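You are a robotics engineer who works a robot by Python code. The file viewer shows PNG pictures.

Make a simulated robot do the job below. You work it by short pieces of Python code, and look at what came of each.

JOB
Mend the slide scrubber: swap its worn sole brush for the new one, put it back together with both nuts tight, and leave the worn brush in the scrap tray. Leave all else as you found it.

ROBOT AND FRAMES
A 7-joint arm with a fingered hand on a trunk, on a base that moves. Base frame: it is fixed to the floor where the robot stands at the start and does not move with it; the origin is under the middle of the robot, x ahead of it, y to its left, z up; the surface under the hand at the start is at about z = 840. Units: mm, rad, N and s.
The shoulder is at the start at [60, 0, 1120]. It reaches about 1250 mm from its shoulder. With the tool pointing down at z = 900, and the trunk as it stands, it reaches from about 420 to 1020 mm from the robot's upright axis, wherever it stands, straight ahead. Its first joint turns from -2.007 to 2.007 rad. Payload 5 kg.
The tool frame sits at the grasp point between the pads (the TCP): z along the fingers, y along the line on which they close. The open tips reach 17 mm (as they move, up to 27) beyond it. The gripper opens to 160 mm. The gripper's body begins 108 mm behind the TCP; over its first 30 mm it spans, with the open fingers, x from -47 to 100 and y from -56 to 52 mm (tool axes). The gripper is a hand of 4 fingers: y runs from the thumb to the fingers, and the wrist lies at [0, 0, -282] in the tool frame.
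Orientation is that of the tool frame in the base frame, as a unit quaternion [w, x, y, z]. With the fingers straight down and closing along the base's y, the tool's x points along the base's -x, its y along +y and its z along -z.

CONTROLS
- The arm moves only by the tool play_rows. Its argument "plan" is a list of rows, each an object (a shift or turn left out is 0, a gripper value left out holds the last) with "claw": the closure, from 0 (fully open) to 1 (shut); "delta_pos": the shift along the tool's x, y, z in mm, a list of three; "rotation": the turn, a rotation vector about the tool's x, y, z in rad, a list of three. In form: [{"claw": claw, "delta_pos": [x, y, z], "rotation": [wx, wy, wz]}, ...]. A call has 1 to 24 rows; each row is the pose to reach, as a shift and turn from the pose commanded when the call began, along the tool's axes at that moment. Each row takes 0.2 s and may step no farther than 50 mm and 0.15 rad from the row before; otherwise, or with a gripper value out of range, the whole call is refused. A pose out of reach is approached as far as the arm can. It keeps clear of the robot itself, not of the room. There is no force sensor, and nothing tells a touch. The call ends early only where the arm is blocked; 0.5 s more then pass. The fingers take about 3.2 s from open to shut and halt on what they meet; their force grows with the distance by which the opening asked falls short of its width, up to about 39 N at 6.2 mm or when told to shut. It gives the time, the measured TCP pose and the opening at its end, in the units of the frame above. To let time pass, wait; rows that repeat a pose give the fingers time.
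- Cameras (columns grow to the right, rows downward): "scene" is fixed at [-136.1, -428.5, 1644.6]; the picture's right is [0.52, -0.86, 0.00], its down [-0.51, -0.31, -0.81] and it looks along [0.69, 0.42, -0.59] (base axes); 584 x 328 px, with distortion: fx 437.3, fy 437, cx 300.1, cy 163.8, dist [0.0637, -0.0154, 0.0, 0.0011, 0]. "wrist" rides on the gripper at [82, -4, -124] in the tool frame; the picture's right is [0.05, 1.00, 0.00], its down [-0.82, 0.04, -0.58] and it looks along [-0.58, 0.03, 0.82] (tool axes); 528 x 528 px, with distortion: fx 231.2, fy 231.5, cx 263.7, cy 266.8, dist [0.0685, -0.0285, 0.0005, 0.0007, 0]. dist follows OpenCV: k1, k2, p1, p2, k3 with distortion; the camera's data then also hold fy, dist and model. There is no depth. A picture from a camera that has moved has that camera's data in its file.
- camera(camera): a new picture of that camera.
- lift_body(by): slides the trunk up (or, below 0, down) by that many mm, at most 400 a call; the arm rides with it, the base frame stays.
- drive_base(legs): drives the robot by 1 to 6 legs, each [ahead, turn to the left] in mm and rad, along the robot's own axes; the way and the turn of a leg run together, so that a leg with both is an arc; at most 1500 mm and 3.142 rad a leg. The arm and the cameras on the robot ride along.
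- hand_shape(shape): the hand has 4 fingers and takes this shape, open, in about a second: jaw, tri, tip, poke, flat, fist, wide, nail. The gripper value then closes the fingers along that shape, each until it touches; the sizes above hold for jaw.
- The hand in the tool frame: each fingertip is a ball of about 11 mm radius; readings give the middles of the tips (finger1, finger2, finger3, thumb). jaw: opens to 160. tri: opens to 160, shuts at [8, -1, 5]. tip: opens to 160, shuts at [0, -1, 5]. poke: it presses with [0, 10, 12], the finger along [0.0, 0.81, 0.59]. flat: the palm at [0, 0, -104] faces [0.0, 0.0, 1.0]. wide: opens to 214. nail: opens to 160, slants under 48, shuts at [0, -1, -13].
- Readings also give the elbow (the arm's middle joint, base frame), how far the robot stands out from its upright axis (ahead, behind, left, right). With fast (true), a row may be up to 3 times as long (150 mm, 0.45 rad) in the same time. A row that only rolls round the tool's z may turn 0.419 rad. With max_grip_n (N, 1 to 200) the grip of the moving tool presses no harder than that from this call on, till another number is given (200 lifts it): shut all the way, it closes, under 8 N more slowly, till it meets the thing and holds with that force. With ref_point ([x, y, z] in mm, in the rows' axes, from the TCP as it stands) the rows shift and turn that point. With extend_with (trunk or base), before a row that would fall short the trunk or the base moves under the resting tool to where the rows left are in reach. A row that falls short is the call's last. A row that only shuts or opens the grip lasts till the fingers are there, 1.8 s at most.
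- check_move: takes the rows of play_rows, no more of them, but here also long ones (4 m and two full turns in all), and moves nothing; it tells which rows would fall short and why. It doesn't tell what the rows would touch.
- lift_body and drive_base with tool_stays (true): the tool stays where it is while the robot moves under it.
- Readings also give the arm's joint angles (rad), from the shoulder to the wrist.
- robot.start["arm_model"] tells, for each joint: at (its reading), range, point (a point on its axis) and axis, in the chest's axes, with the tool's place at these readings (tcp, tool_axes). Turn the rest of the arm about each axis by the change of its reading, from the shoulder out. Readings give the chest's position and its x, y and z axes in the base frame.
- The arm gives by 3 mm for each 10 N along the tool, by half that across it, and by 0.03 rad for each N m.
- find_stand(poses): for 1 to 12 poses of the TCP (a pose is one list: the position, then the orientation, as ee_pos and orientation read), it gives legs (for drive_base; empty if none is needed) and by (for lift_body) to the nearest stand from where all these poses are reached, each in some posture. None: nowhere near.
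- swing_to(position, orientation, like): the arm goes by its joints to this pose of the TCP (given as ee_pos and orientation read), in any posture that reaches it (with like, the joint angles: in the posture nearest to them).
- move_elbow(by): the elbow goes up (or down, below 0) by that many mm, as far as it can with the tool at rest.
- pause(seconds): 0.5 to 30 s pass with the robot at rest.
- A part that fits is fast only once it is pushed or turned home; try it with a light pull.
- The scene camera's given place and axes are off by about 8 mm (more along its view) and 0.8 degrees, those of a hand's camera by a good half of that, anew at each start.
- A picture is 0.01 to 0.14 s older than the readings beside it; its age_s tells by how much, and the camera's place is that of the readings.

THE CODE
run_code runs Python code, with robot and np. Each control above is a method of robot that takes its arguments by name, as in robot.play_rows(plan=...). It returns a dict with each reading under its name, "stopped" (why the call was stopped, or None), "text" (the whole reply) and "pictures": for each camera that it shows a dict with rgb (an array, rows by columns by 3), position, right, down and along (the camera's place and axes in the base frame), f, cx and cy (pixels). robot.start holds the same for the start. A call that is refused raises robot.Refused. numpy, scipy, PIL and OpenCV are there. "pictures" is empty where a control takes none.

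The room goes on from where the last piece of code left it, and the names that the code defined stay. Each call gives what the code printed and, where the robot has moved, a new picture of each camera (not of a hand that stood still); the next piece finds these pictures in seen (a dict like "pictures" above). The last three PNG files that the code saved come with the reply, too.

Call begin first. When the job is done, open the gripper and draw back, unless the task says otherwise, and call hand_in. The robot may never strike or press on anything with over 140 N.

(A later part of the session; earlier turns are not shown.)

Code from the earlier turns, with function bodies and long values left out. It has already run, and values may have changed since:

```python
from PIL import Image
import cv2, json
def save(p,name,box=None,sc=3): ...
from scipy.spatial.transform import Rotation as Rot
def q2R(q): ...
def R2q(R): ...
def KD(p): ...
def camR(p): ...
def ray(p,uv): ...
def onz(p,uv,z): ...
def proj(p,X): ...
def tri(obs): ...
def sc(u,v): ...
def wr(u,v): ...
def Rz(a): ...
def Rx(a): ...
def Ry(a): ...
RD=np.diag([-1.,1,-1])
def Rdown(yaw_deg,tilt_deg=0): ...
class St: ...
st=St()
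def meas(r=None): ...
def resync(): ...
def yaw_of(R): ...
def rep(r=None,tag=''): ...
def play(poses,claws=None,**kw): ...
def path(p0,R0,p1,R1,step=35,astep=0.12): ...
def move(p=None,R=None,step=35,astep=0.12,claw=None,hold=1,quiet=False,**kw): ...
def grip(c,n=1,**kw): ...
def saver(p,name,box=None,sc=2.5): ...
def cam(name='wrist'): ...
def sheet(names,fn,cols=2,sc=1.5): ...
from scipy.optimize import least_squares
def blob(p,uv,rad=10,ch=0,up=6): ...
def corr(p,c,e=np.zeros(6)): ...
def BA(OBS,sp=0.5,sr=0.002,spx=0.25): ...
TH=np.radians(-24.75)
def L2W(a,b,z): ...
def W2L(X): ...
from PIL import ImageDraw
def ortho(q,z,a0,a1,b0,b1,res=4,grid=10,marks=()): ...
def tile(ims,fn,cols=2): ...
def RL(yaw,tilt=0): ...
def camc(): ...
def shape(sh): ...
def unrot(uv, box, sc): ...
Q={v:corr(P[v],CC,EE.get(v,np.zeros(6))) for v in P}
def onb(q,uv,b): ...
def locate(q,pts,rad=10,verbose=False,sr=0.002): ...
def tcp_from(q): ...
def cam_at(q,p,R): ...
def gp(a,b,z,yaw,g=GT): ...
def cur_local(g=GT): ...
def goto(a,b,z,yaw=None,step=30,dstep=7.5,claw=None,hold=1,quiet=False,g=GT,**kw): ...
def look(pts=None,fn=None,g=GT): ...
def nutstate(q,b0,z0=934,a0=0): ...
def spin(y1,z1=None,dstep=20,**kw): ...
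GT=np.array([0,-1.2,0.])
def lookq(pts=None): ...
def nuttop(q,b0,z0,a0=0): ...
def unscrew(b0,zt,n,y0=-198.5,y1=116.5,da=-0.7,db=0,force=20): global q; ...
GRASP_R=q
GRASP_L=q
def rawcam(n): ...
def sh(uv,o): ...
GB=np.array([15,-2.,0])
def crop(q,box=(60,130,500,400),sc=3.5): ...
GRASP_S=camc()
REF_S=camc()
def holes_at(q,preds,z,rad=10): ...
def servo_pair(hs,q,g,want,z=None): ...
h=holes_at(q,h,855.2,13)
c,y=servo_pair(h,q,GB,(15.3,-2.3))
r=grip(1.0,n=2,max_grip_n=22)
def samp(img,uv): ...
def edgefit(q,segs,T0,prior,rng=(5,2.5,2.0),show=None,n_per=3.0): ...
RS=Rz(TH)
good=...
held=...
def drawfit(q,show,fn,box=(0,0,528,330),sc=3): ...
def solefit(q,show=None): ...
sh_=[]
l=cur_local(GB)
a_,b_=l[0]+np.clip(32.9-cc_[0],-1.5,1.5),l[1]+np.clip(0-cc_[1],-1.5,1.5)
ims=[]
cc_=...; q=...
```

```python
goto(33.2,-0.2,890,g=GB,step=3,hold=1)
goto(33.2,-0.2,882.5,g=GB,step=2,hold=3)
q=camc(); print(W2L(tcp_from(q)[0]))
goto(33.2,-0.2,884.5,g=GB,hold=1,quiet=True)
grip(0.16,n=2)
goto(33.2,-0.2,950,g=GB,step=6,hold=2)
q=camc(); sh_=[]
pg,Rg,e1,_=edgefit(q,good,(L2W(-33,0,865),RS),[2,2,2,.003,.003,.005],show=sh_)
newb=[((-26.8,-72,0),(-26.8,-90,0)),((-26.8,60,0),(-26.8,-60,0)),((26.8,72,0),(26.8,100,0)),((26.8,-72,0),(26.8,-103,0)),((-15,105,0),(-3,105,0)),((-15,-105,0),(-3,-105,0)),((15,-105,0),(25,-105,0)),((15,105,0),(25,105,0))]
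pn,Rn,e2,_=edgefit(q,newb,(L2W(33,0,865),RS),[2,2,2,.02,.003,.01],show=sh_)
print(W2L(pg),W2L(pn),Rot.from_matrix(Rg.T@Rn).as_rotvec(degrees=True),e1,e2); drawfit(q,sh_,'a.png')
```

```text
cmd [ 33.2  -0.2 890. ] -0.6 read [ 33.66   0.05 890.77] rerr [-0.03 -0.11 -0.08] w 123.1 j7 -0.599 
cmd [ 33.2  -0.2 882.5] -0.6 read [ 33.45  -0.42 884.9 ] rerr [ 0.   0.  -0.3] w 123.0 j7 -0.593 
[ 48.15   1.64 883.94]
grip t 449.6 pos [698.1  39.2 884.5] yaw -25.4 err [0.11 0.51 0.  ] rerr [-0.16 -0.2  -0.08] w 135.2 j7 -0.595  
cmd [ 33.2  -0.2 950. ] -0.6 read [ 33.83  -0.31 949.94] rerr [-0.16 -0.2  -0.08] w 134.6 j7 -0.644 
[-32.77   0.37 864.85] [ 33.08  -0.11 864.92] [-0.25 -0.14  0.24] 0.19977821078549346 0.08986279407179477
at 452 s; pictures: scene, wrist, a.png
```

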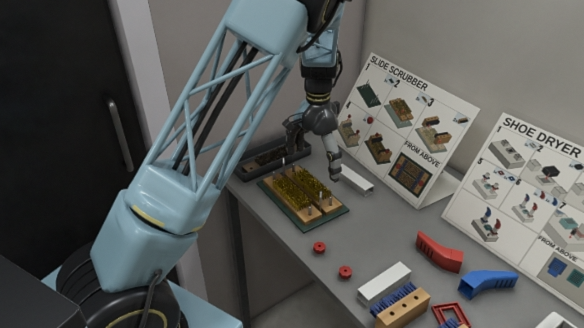

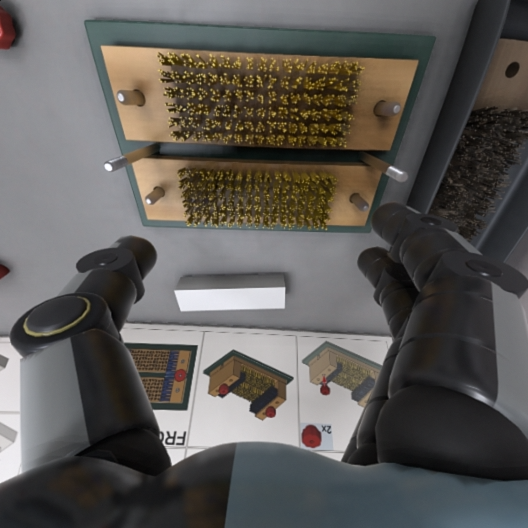

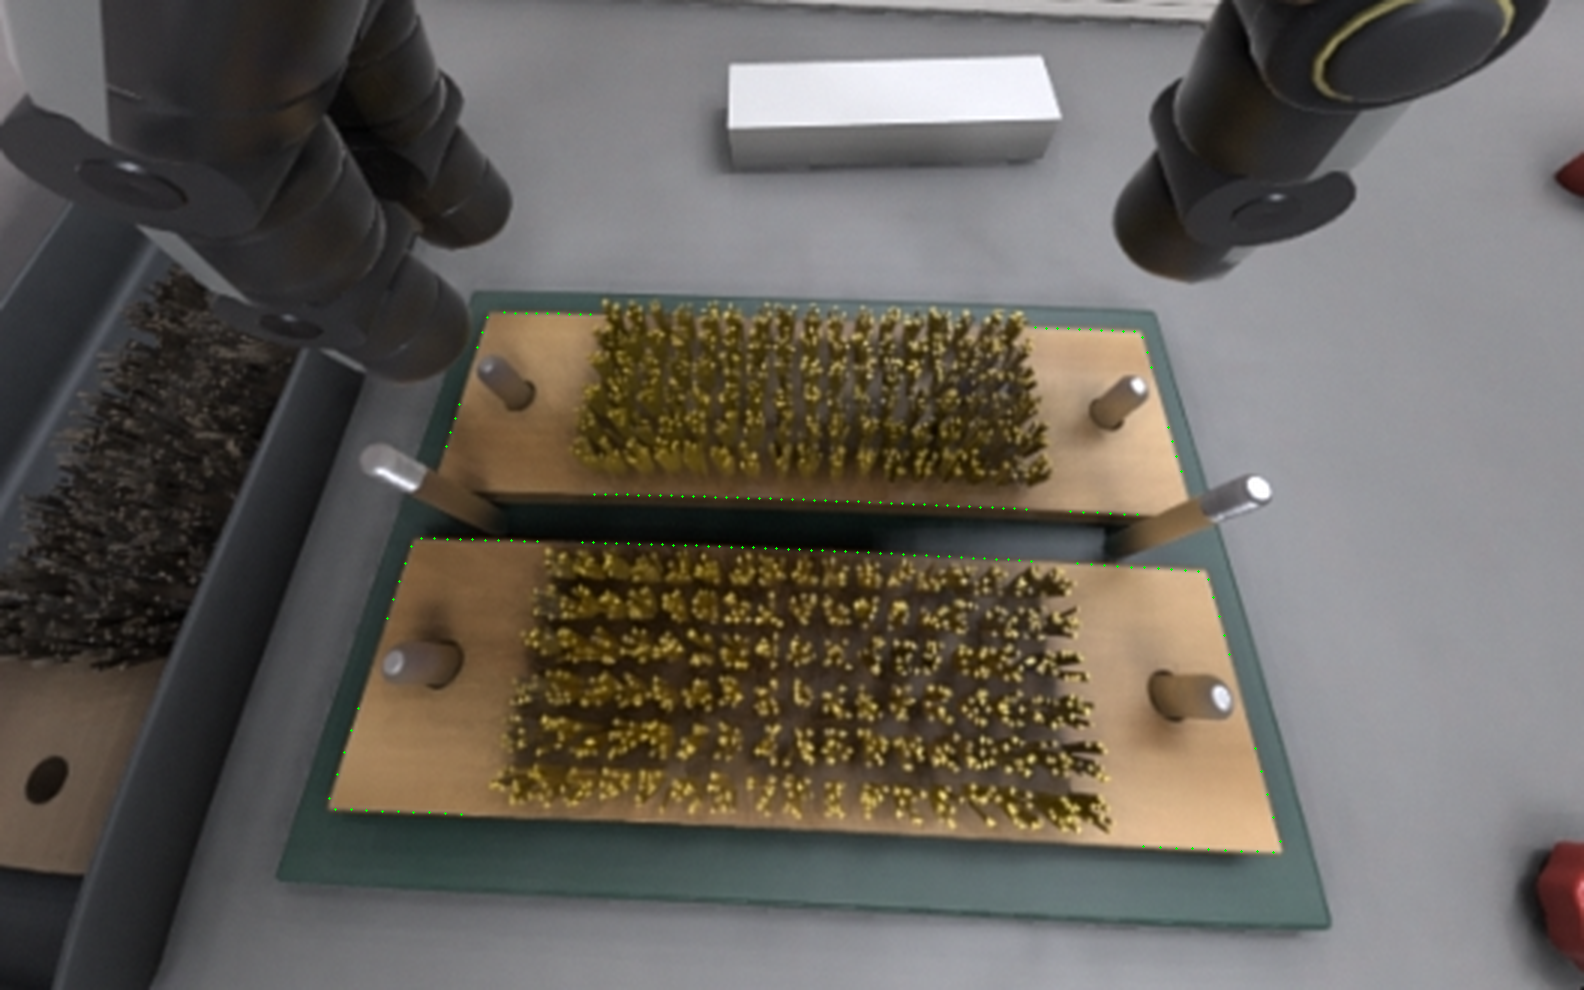

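```python
goto(33,0,1000,g=GB,quiet=True)
shape('tip'); grip(0.06,n=2)
goto(-47,-428,1000,90,quiet=True)
goto(-47,-428,920,step=20,hold=2)
q=camc()
def LB(a,b,z): return [L2W(a-33,b,z),L2W(a+33,b,z)]
h=holes_at(q,LB(-46,-428,891.2),891.2,11); print([W2L(x) for x in h])
c,y=servo_pair(h,q,GT,(-0.3,-2.6)); print(c,y)
goto(c[0],c[1],882.5,y,step=8,hold=2)
q=camc(); h=holes_at(q,h,891.2,12); c2,y2=servo_pair(h,q,GT,(-0.3,-2.6)); print(c2,y2)
saver(q,'a.png')
```

```text
tip 159.8 [[29.5, 119.2, -10.5], [0.6, 90.5, 5.8], [-30.1, 125.1, -14.6], [0.0, -91.9, 4.0]]
grip t 455.9 pos [698.8  39.1 999.6] yaw -25.4 err [ 0.91  0.15 -0.4 ] rerr [-0.16 -0.2  -0.08] w 149.1 j7 -0.689  
cmd [ -47. -428.  920.] 90 read [ -46.51 -427.75  921.2 ] rerr [ 0.03 -0.25 -0.16] w 149.1 j7 -2.656 
[array([ -78.48, -429.71,  891.2 ]), array([ -12.82, -429.74,  891.2 ])]
in tool [ 1.83 -1.14 29.02] dyaw -0.09244070978727338 len 65.65539622630186
[ -48.46 -430.13  920.  ] 89.90755929021273
cmd [ -48.46 -430.13  882.5 ] 89.90755929021273 read [ -47.85 -430.57  884.2 ] rerr [-0.03 -0.16 -0.07] w 149.1 j7 -2.581 
in tool [-1.57 -2.93 -7.72] dyaw -0.21471441996114565 len 65.87936689896853
[ -48.13 -428.86  882.5 ] 89.69284487025159
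at 462 s; pictures: scene, wrist, a.png
```

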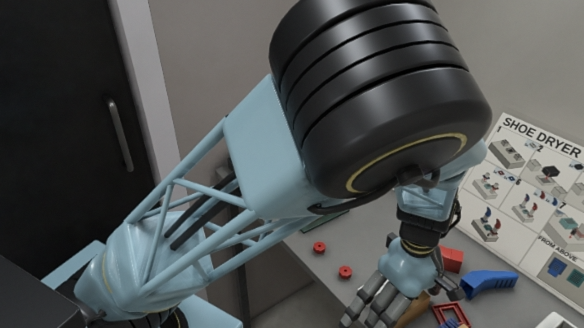

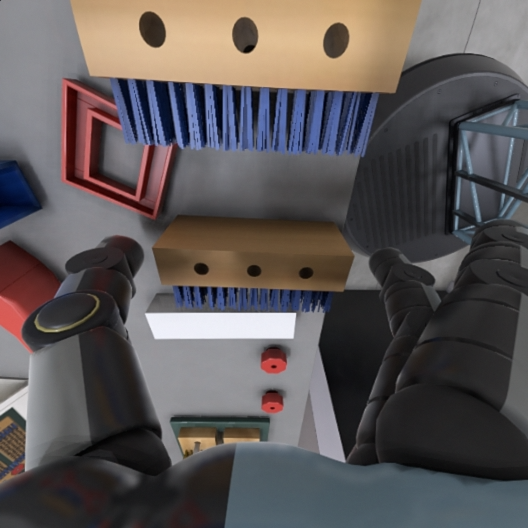

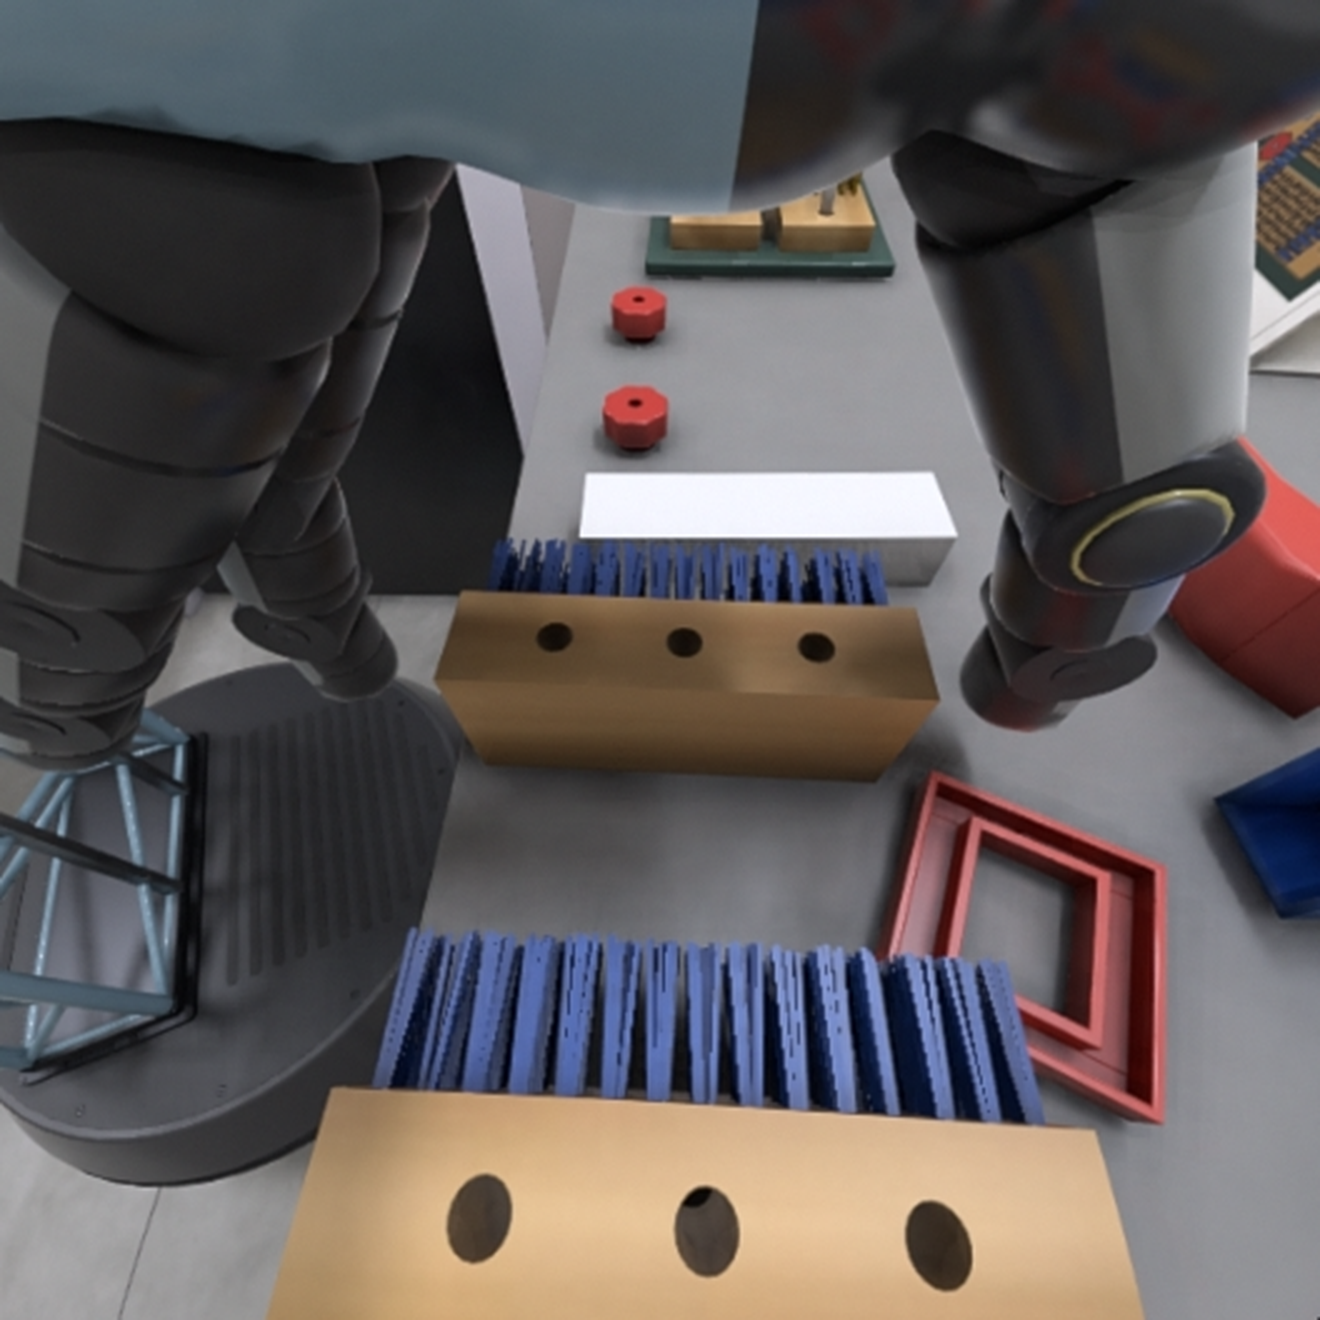

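```python
goto(c2[0],c2[1]-0.3,882.5,89.8,hold=1,quiet=True)
r=grip(1.0,n=2,max_grip_n=25); print(r['fingertips'])
goto(c2[0],c2[1],910,step=6,quiet=True)
goto(c2[0],c2[1],1010,quiet=True)
goto(-20,-150,1010,0,quiet=True)
goto(-0.7,88,1010,-90,quiet=True)
goto(-0.7,88,975,step=10,hold=2)
q=camc()
def circ(cx,cy,r,z=0): return [((cx+r*np.cos(t),cy+r*np.sin(t),z),(cx+r*np.cos(t+.25),cy+r*np.sin(t+.25),z)) for t in np.arange(0,6.2,.785)]
# block frame: x toward camera (outer face), y along tool y, z down; origin top centre
def blockmodel(hl=60,hw=14,H=50,mid=True):
    m=[((hw,-hl+2,0),(hw,hl-2,0)),((-hw,-hl+2,0),(-hw,hl-2,0)),((hw,-hl+2,H),(hw,hl-2,H)),((hw,-hl,22),(hw,-hl,H-2)),((hw,hl,22),(hw,hl,H-2))]+circ(0,33,4.6)+circ(0,-33,4.6)
    if mid: m+=circ(0,0,4.6)
    return m
def blockfit(q,show=None,mid=True):
    p,R=tcp_from(q)
    ph,Rh,e,k=edgefit(q,blockmodel(mid=mid),(p+R@np.array([-0.3,-2.6,-8.7]),R),[2,2,2,.03,.05,.03],show=show,rng=(4,2,1.5))
    return ph,Rh,e
def basemodel(sg,ha=73.5,hb=118.5):
    return [((-ha+4,sg*hb,0),(ha-4,sg*hb,0)),((-ha,sg*(hb-4),0),(-ha,sg*(hb-22),0)),((ha,sg*(hb-4),0),(ha,sg*(hb-22),0))]
def basefit(q,sg,show=None):
    return edgefit(q,basemodel(sg),(L2W(0,0,851),RS),[2,2,2,.002,.002,.004],show=show,rng=(3,2,1.5))
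for nm,qq,sg in [('GRASP_L',GRASP_L,1),('o',Q['o'],1),('GRASP_R',GRASP_R,-1),('m',Q['m'],-1),('now',q,1)]:
    sh_=[]; pb,Rb,e,k=basefit(qq,sg,sh_); print(nm,'base end',W2L(pb+Rb@[0,sg*88,0]),Rot.from_matrix(RS.T@Rb).as_rotvec(degrees=True),round(e,2))
    if nm not in('o','m'):
        ph,Rh,e=blockfit(qq,sh_,mid=nm=='now'); p,R=tcp_from(qq)
        print('   block top',W2L(ph),'bottom',W2L(ph+Rh@[0,0,50]),'rot vs tool',Rot.from_matrix(R.T@Rh).as_rotvec(degrees=True),'in tool',R.T@(ph-p),round(e,2))
    if nm=='GRASP_L': drawfit(qq,sh_,'b.png',(120,130,400,400),5)
drawfit(q,sh_,'a.png',(120,130,400,400),5)
```

```text
grip t 465.4 pos [ 428.4 -312.7  883.5] yaw 65.1 err [-0.64 -1.    1.  ] rerr [-0.1  -0.06  0.04] w 110.0 j7 -2.578  
[[30.6, 105.2, -0.3], [0.0, 64.1, 5.8], [-29.7, 105.2, 0.2], [0.1, -71.6, 4.1]]
cmd [ -0.7  88.  975. ] -90 read [ -0.66  88.14 975.4 ] rerr [0.1  0.06 0.  ] w 117.1 j7 0.895 
GRASP_L base end [  0.95  87.66 851.34] [0.   0.01 0.21] 0.38
   block top [ -0.05  87.44 914.63] bottom [ -0.03  87.38 864.63] rot vs tool [-0.35 -0.11 -0.07] in tool [-0.44 -2.19 -9.13] 0.11
o base end [ -1.01  87.95 851.99] [0.01 0.   0.11] 0.12
GRASP_R base end [ -0.44 -88.87 851.97] [-0.   -0.    0.05] 0.13
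   block top [  0.1  -87.66 914.42] bottom [  0.17 -87.46 864.42] rot vs tool [-0.   -0.29  0.01] in tool [-1.87 -1.88 -8.66] 0.16
m base end [  0.14 -91.39 855.52] [-0.   -0.    0.08] 0.06
now base end [ -1.15  90.11 855.64] [0.01 0.01 0.12] 0.08
   block top [ -2.68  88.86 983.38] bottom [ -3.29  90.08 933.4 ] rot vs tool [0.53 1.42 0.16] in tool [-1.09 -3.24 -8.13] 0.12
at 476 s; pictures: scene, wrist, b.png, a.png
```

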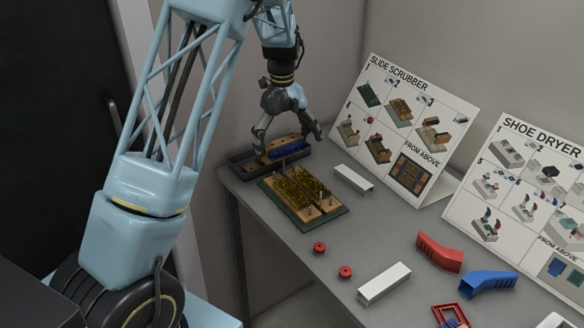

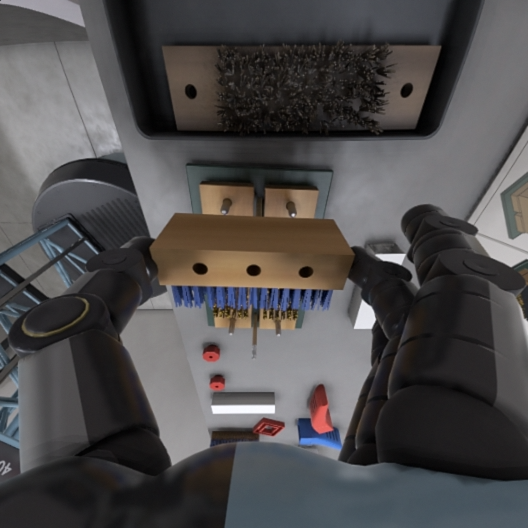

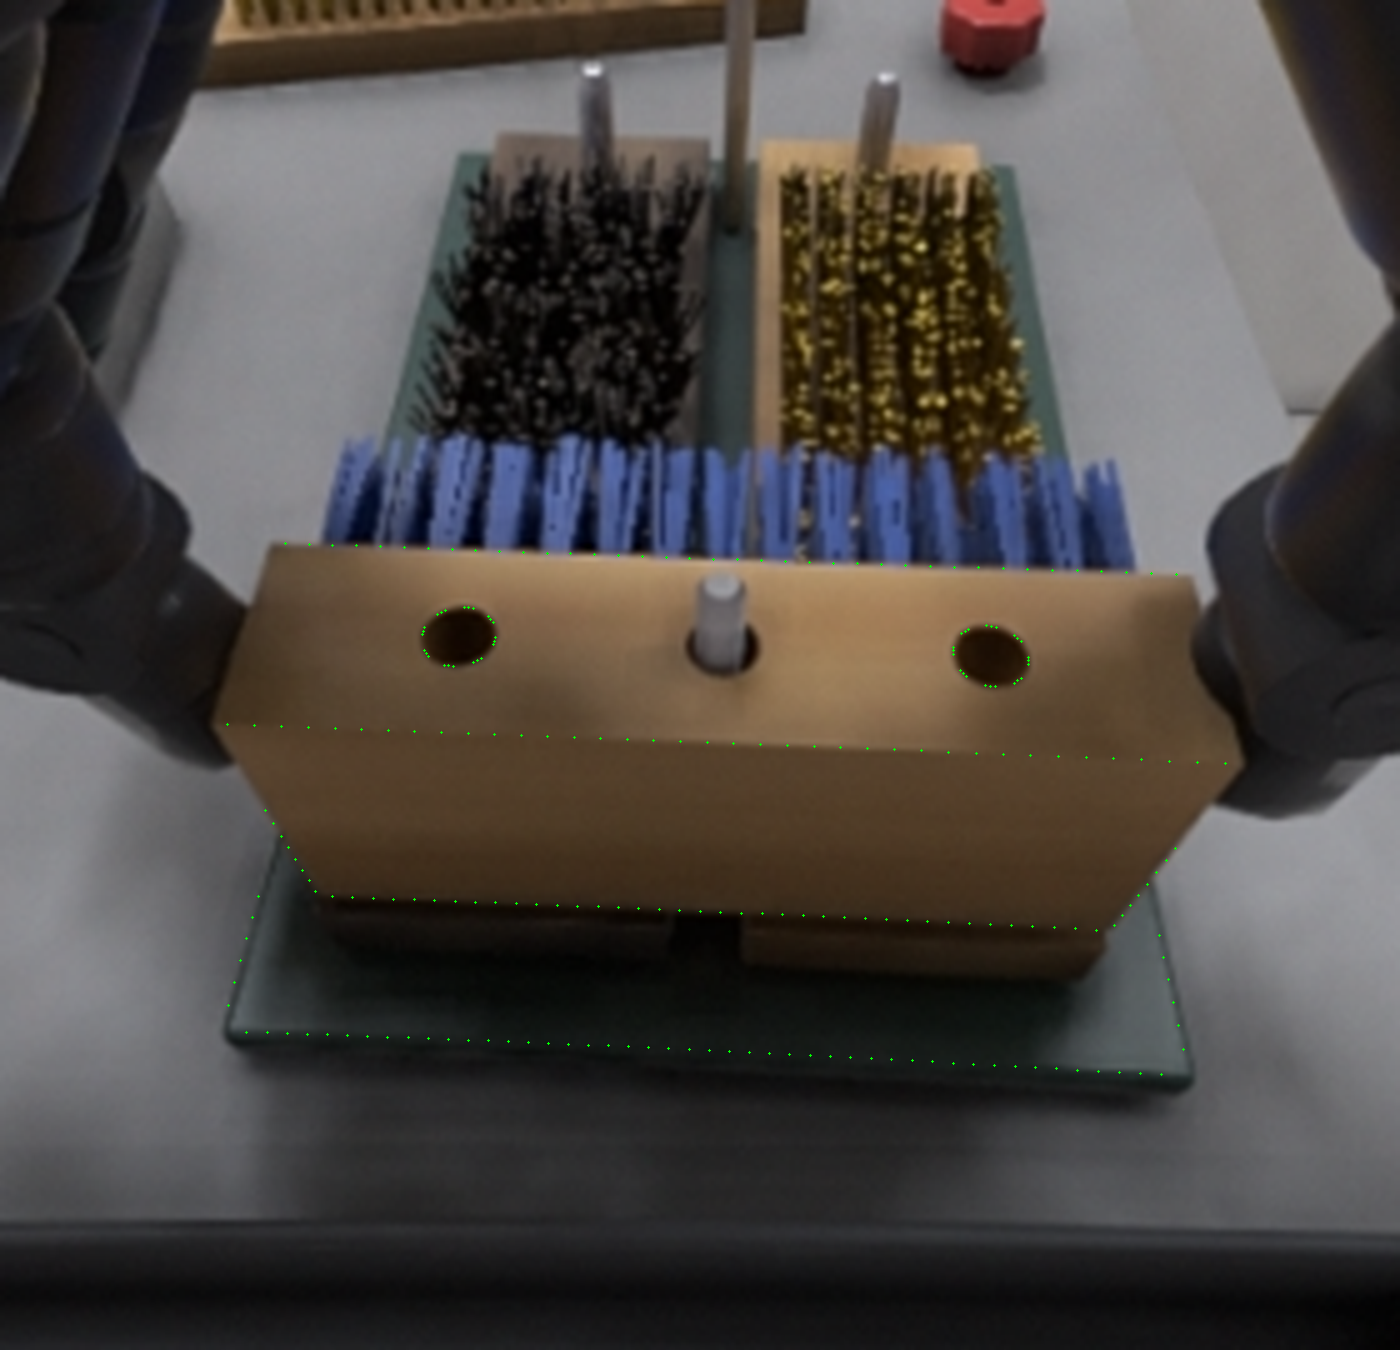

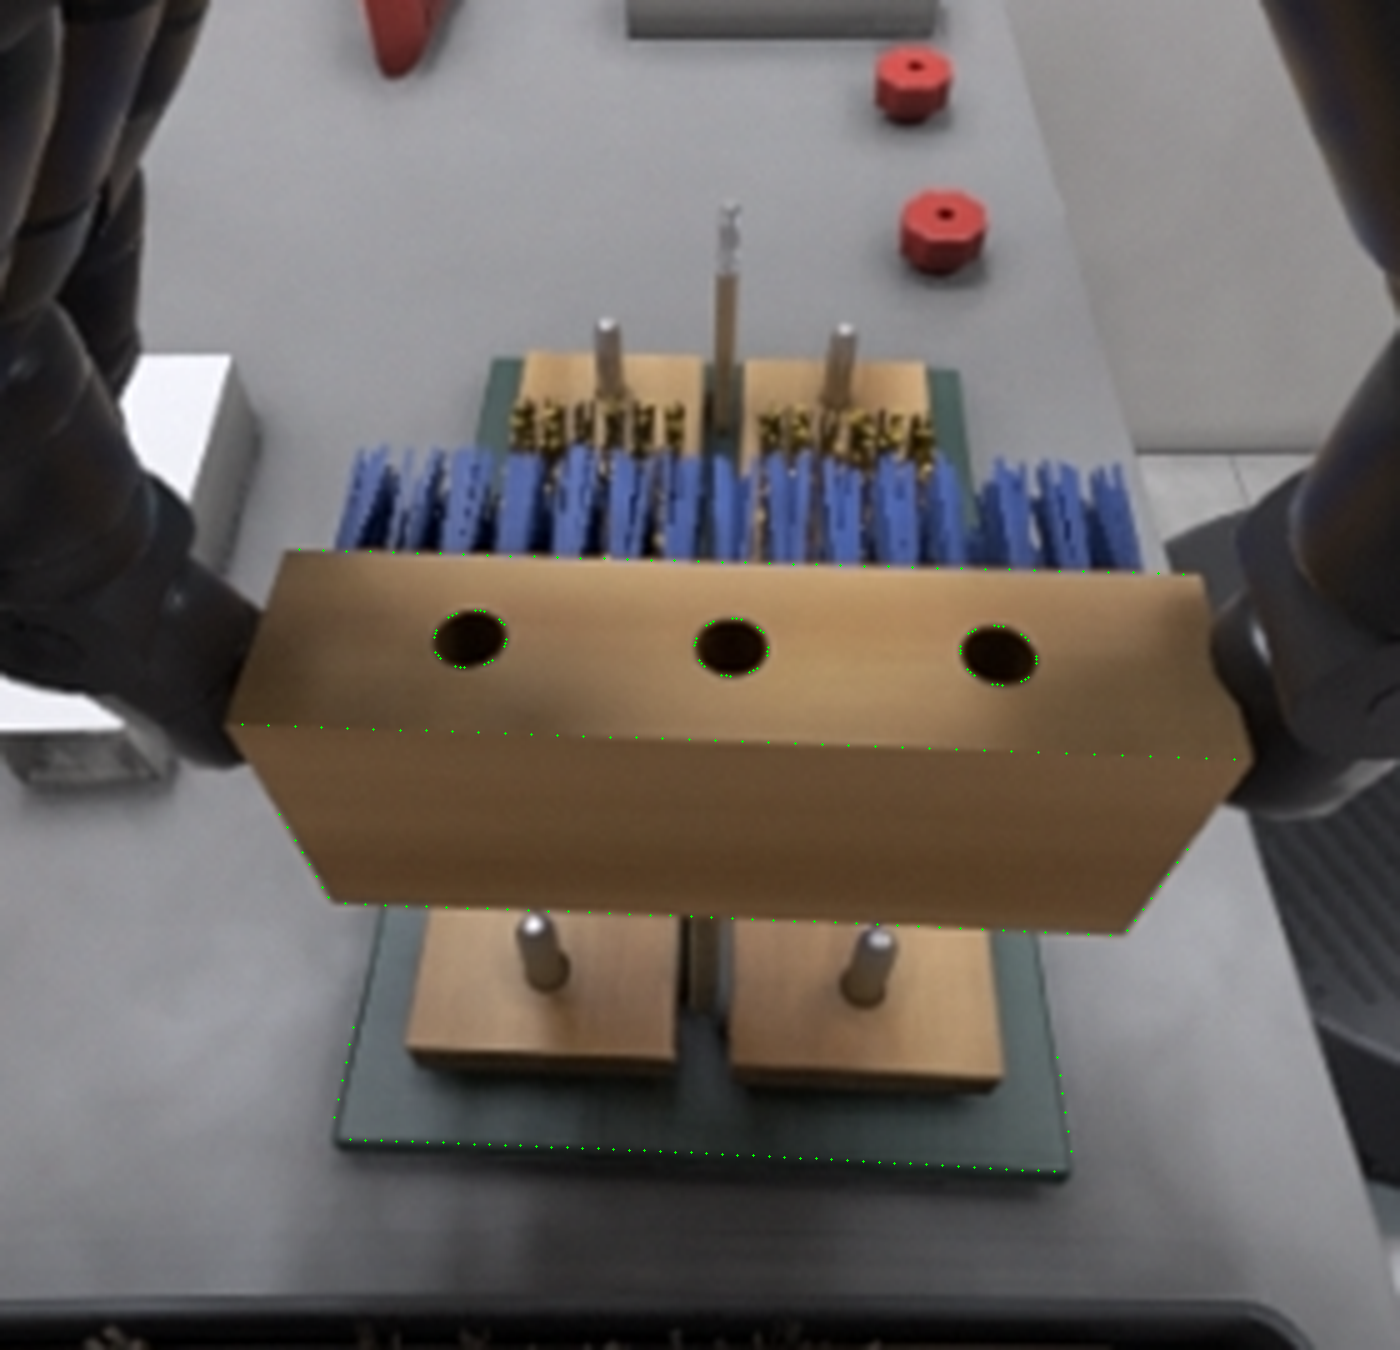

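```python
def solesmodel(sg,far=True):
    m=[]
    for a0,b0 in[(-33,0),(32.9,-0.4)]:
        m+=[((a0-25,b0+sg*105,0),(a0+25,b0+sg*105,0)),((a0-26.8,b0+sg*103,0),(a0-26.8,b0+sg*82,0)),((a0+26.8,b0+sg*103,0),(a0+26.8,b0+sg*82,0))]
        if far: m+=[((a0-25,b0-sg*105,0),(a0-8,b0-sg*105,0)),((a0+25,b0-sg*105,0),(a0+8,b0-sg*105,0)),((a0-26.8,b0-sg*103,0),(a0-26.8,b0-sg*82,0)),((a0+26.8,b0-sg*103,0),(a0+26.8,b0-sg*82,0))]
    return m
def blockstate(sg,q=None,fn=None,mid=True):
    q=q or camc(); sh_=[]
    ps,Rs_,e1,k=edgefit(q,solesmodel(sg),(L2W(0,0,865),RS),[1.5,1.5,1.2,.002,.002,.003],show=sh_,rng=(2.5,1.5,1.2))
    ph,Rh,e=blockfit(q,sh_,mid=mid)
    f=lambda X:Rs_.T@(X-ps)+np.array([0,0,865])
    Rrel=RS@Rs_.T@Rh
    rot=Rot.from_matrix(RS.T@Rrel@RL(-90*sg).T@RS).as_rotvec(degrees=True)
    top=f(ph);bot=f(ph+Rh@[0,0,50])
    print('soles',W2L(ps+Rs_@[0,sg*88,0]),'| top',top,'bot',bot,'rot',rot,'res %.2f %.2f'%(e1,e))
    sh_.append((proj(q,[ps+Rs_@np.array([a,b,24.]) for a in(-33,33) for b in(-88,88)]),None))
    if fn: drawfit(q,sh_,fn,(120,130,400,400),5)
    return bot,rot,q
def correct(bot,rot,target,gain=1.0,rgain=1.0):
    """turn about the block's bottom by -rot and shift it to target (local)"""
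    dR=RS@Rot.from_rotvec(-np.radians(rot)*rgain).as_matrix()@RS.T
    pivot=st.p+st.R@np.array([0,-3,42.])
    d=np.array(target,float)-bot; d[:2]*=gain
    return pivot+dR@(st.p-pivot)+RS@d,dR@st.R
bot,rot,q=blockstate(1,q,'a.png')
p_,R_=correct(bot,rot,[0,88.1,931]); move(p_,R_,hold=2,quiet=True)
bot,rot,q=blockstate(1,None,'b.png')
```

```text
soles [ -1.24  88.73 864.73] | top [ -1.35  87.89 983.65] bot [ -2.    89.21 933.68] rot [ 1.51  0.75 -0.31] res 0.11 0.12
soles [  0.26  88.12 863.54] | top [  0.48  87.94 981.42] bot [  0.66  88.26 931.42] rot [ 0.36 -0.2   0.13] res 0.11 0.12
at 477 s; pictures: scene, wrist, a.png, b.png
```

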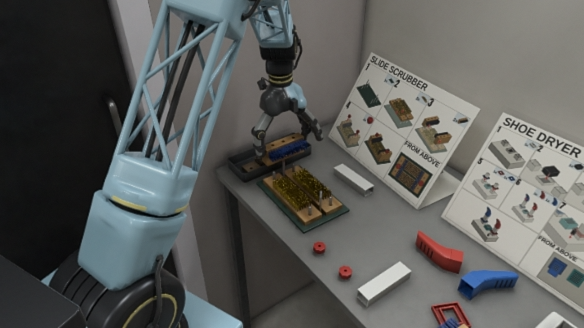

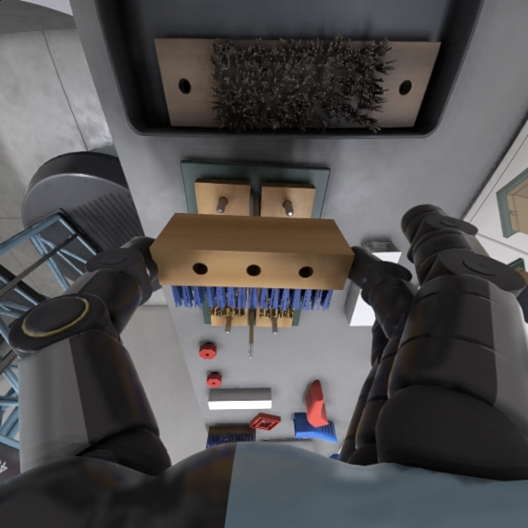

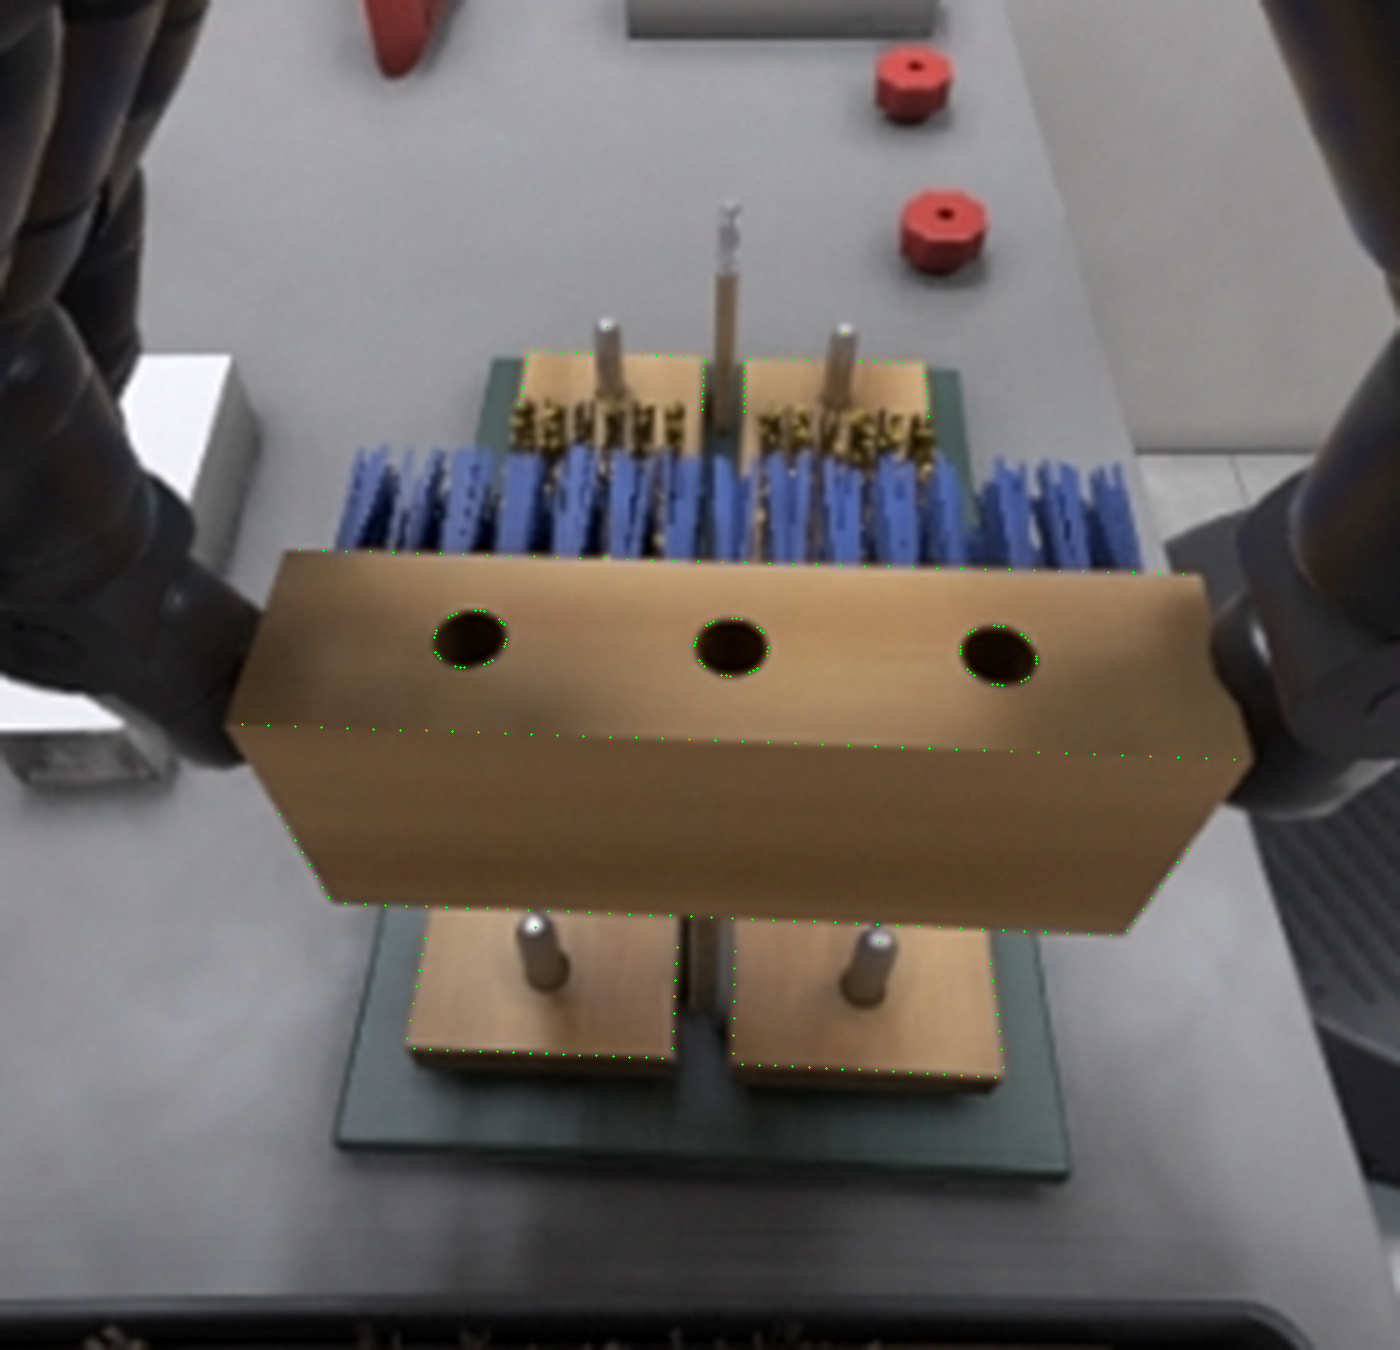

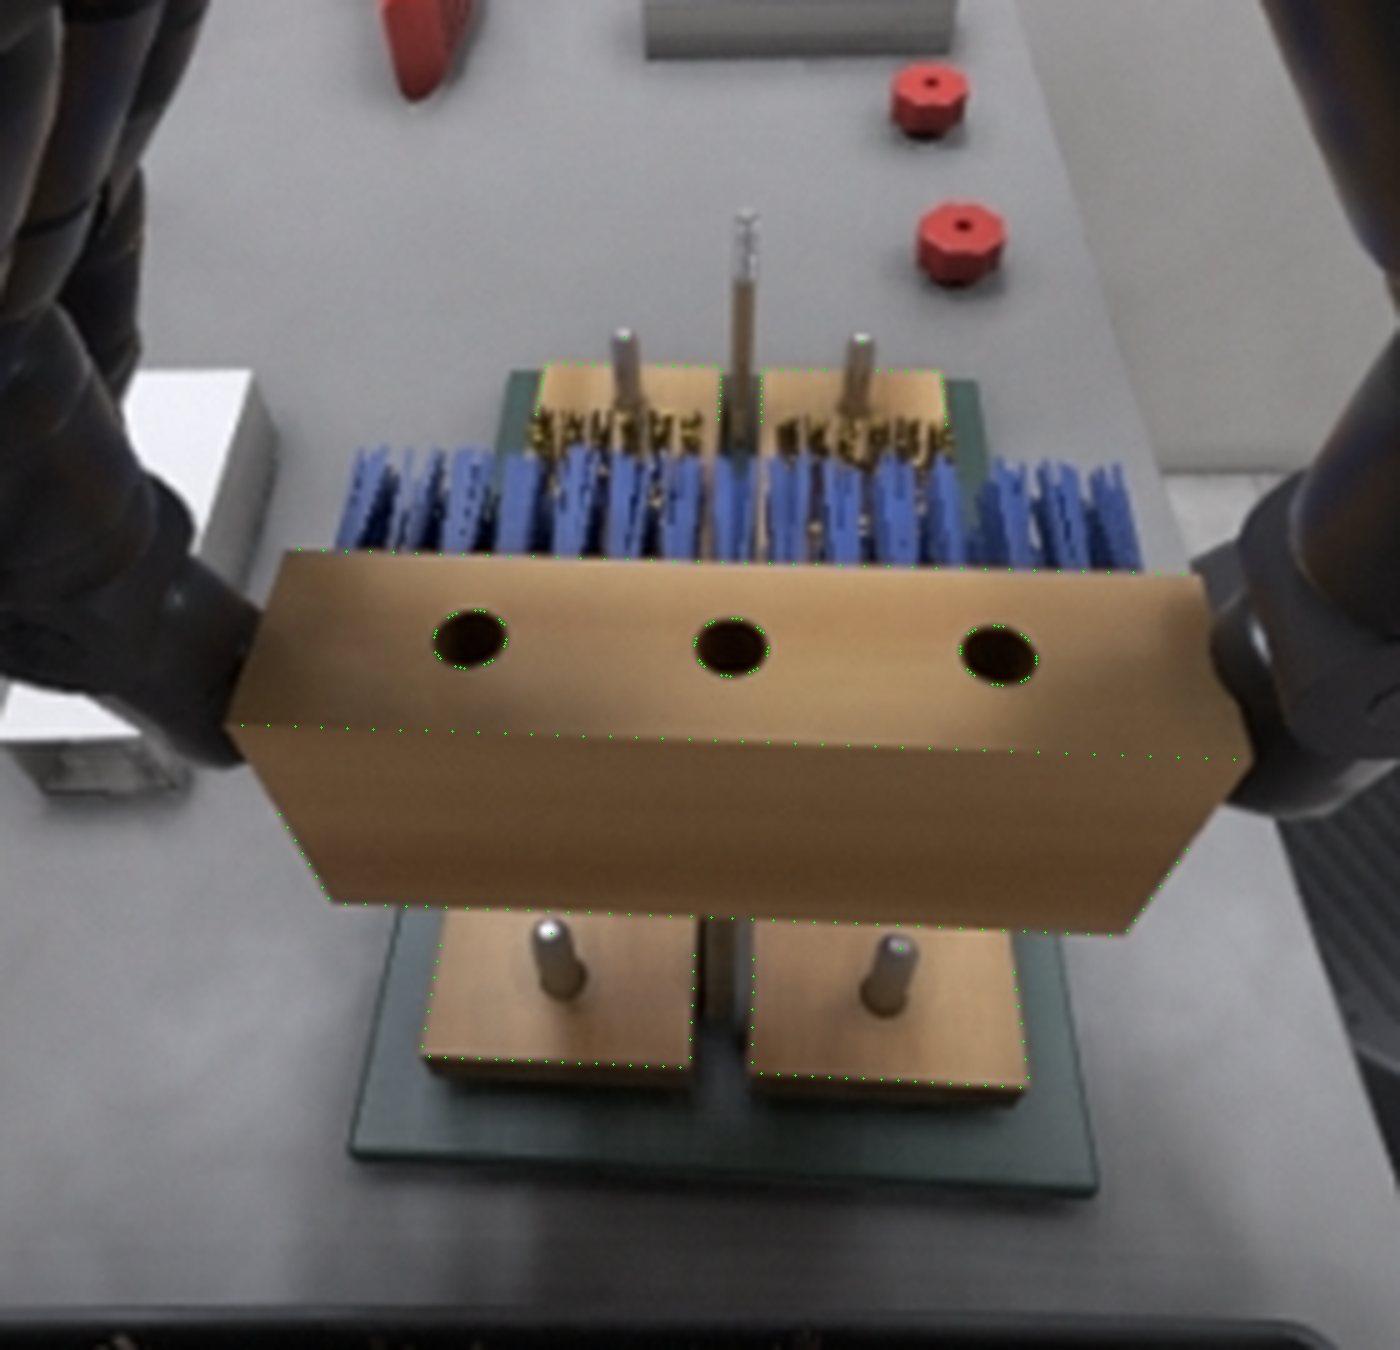

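```python
def dmove(da=0,db=0,dz=0,step=3,hold=2,**kw): return move(st.p+RS@np.array([da,db,dz]),step=step,hold=hold,quiet=True,**kw)
def lower(sg,bot,zs):
    zc=bot[2]
    for z in zs:
        k=0.5
        dmove(np.clip(-bot[0]*k,-.6,.6),np.clip((88.1*sg-bot[1])*k,-.6,.6),z-zc,step=2.5); zc=z
        bot,rot,q=blockstate(sg,None,'a.png')
        if bot[2]-z>2.5 or np.abs(rot).max()>2.5: print('held up at',z); return bot,False
    return bot,True
bot,ok=lower(1,bot,[922,912,894,885,877])
```

```text
soles [ -0.42  88.1  864.7 ] | top [  0.46  87.91 971.92] bot [  0.56  88.31 921.92] rot [ 0.45 -0.12  0.2 ] res 0.12 0.13
soles [  0.33  88.09 863.01] | top [  0.16  87.17 961.06] bot [  0.42  87.53 911.06] rot [ 0.41 -0.3   0.22] res 0.17 0.11
soles [ -0.16  89.95 864.73] | top [ -1.46  88.28 943.27] bot [ -1.43  88.42 893.27] rot [ 0.17 -0.04  0.3 ] res 0.13 0.12
soles [ -0.54  89.96 864.84] | top [ -0.3   86.33 934.14] bot [ -0.23  87.28 884.15] rot [ 1.09 -0.09  0.32] res 0.15 0.13
soles [  0.19  88.18 864.08] | top [  0.47  87.43 927.27] bot [  0.6   87.88 877.27] rot [ 0.52 -0.16  0.27] res 0.16 0.11
at 484 s; pictures: scene, wrist, a.png
```

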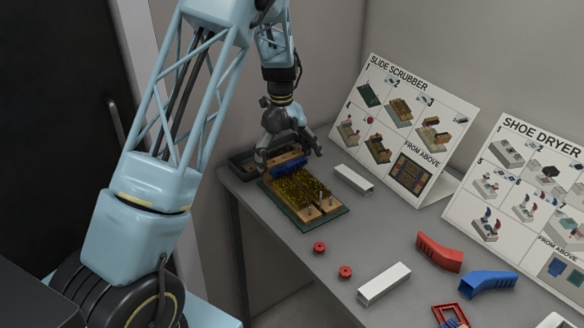

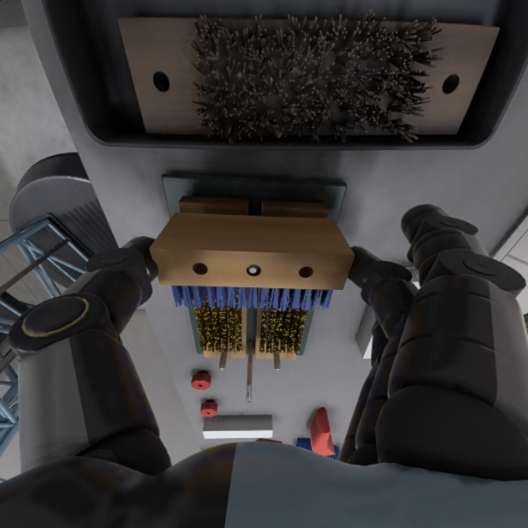

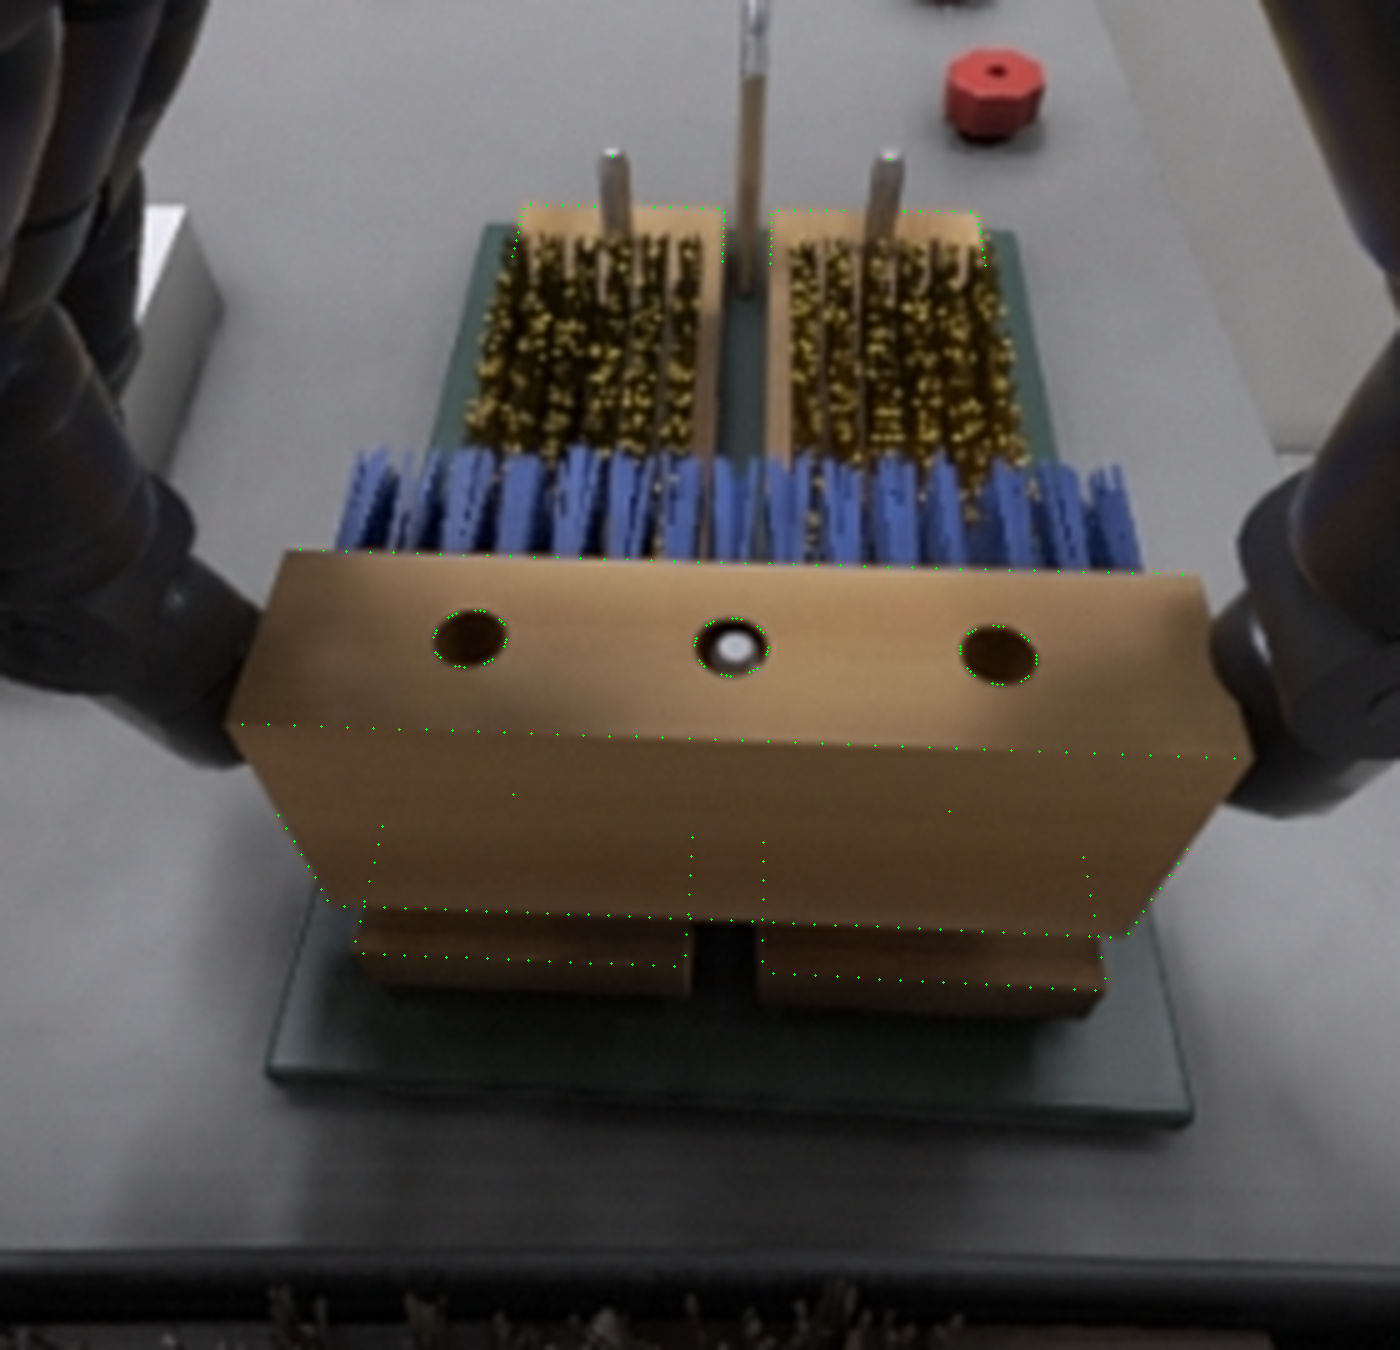

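```python
dmove(-0.3,0,863.3-877,step=2.5,hold=3)
bot,rot,q=blockstate(1,None,'a.png',mid=False)
dmove(0,0,1.5,hold=1)
grip(0.06,n=2)
dmove(0,0,60,step=10,hold=1)
move(st.p,RL(-90),quiet=True); st.yaw=-90
goto(0,88,1010,-90,quiet=True)
goto(-20,-200,1010,0,quiet=True)
goto(-42,-535,1010,90,quiet=True)
goto(-42,-535,920,step=20,hold=2)
q=camc()
h=holes_at(q,LB(-41,-535,891.2),891.2,11); print([W2L(x) for x in h])
c,y=servo_pair(h,q,GT,(-0.3,-2.6)); print(c,y)
goto(c[0],c[1],882,y,step=8,hold=2)
q=camc(); h=holes_at(q,h,891.2,12); c2,y2=servo_pair(h,q,GT,(-0.3,-2.6)); print(c2,y2)
saver(q,'b.png')
```

```text
soles [ -0.47  87.   864.32] | top [ -0.5   88.45 915.02] bot [ -0.43  88.33 865.02] rot [-0.14 -0.09  0.34] res 0.14 0.09
grip t 488.4 pos [692.8 135.8 906.3] yaw -114.5 err [ 0.9  -1.18  0.58] rerr [-0.19  0.21 -0.06] w 152.5 j7 0.948  
cmd [ -42. -535.  920.] 90 read [ -42.53 -535.03  921.  ] rerr [-0.1  -0.06  0.  ] w 152.1 j7 -2.885 
[array([ -73.44, -534.6 ,  891.2 ]), array([  -7.37, -534.5 ,  891.2 ])]
in tool [-1.54 -3.05 30.34] dyaw 0.047981400732417315 len 66.06987933483839
[ -41.55 -533.76  920.  ] 90.04798140073241
cmd [ -41.55 -533.76  882.  ] 90.04798140073241 read [ -42.02 -533.26  882.3 ] rerr [-0.03 -0.16  0.05] w 152.1 j7 -2.824 
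in tool [-0.42 -2.13 -8.42] dyaw 0.05011569333722288 len 66.03079226236018
[ -42.02 -533.63  882.  ] 90.09809709406963
at 501 s; pictures: scene, wrist, a.png, b.png
```

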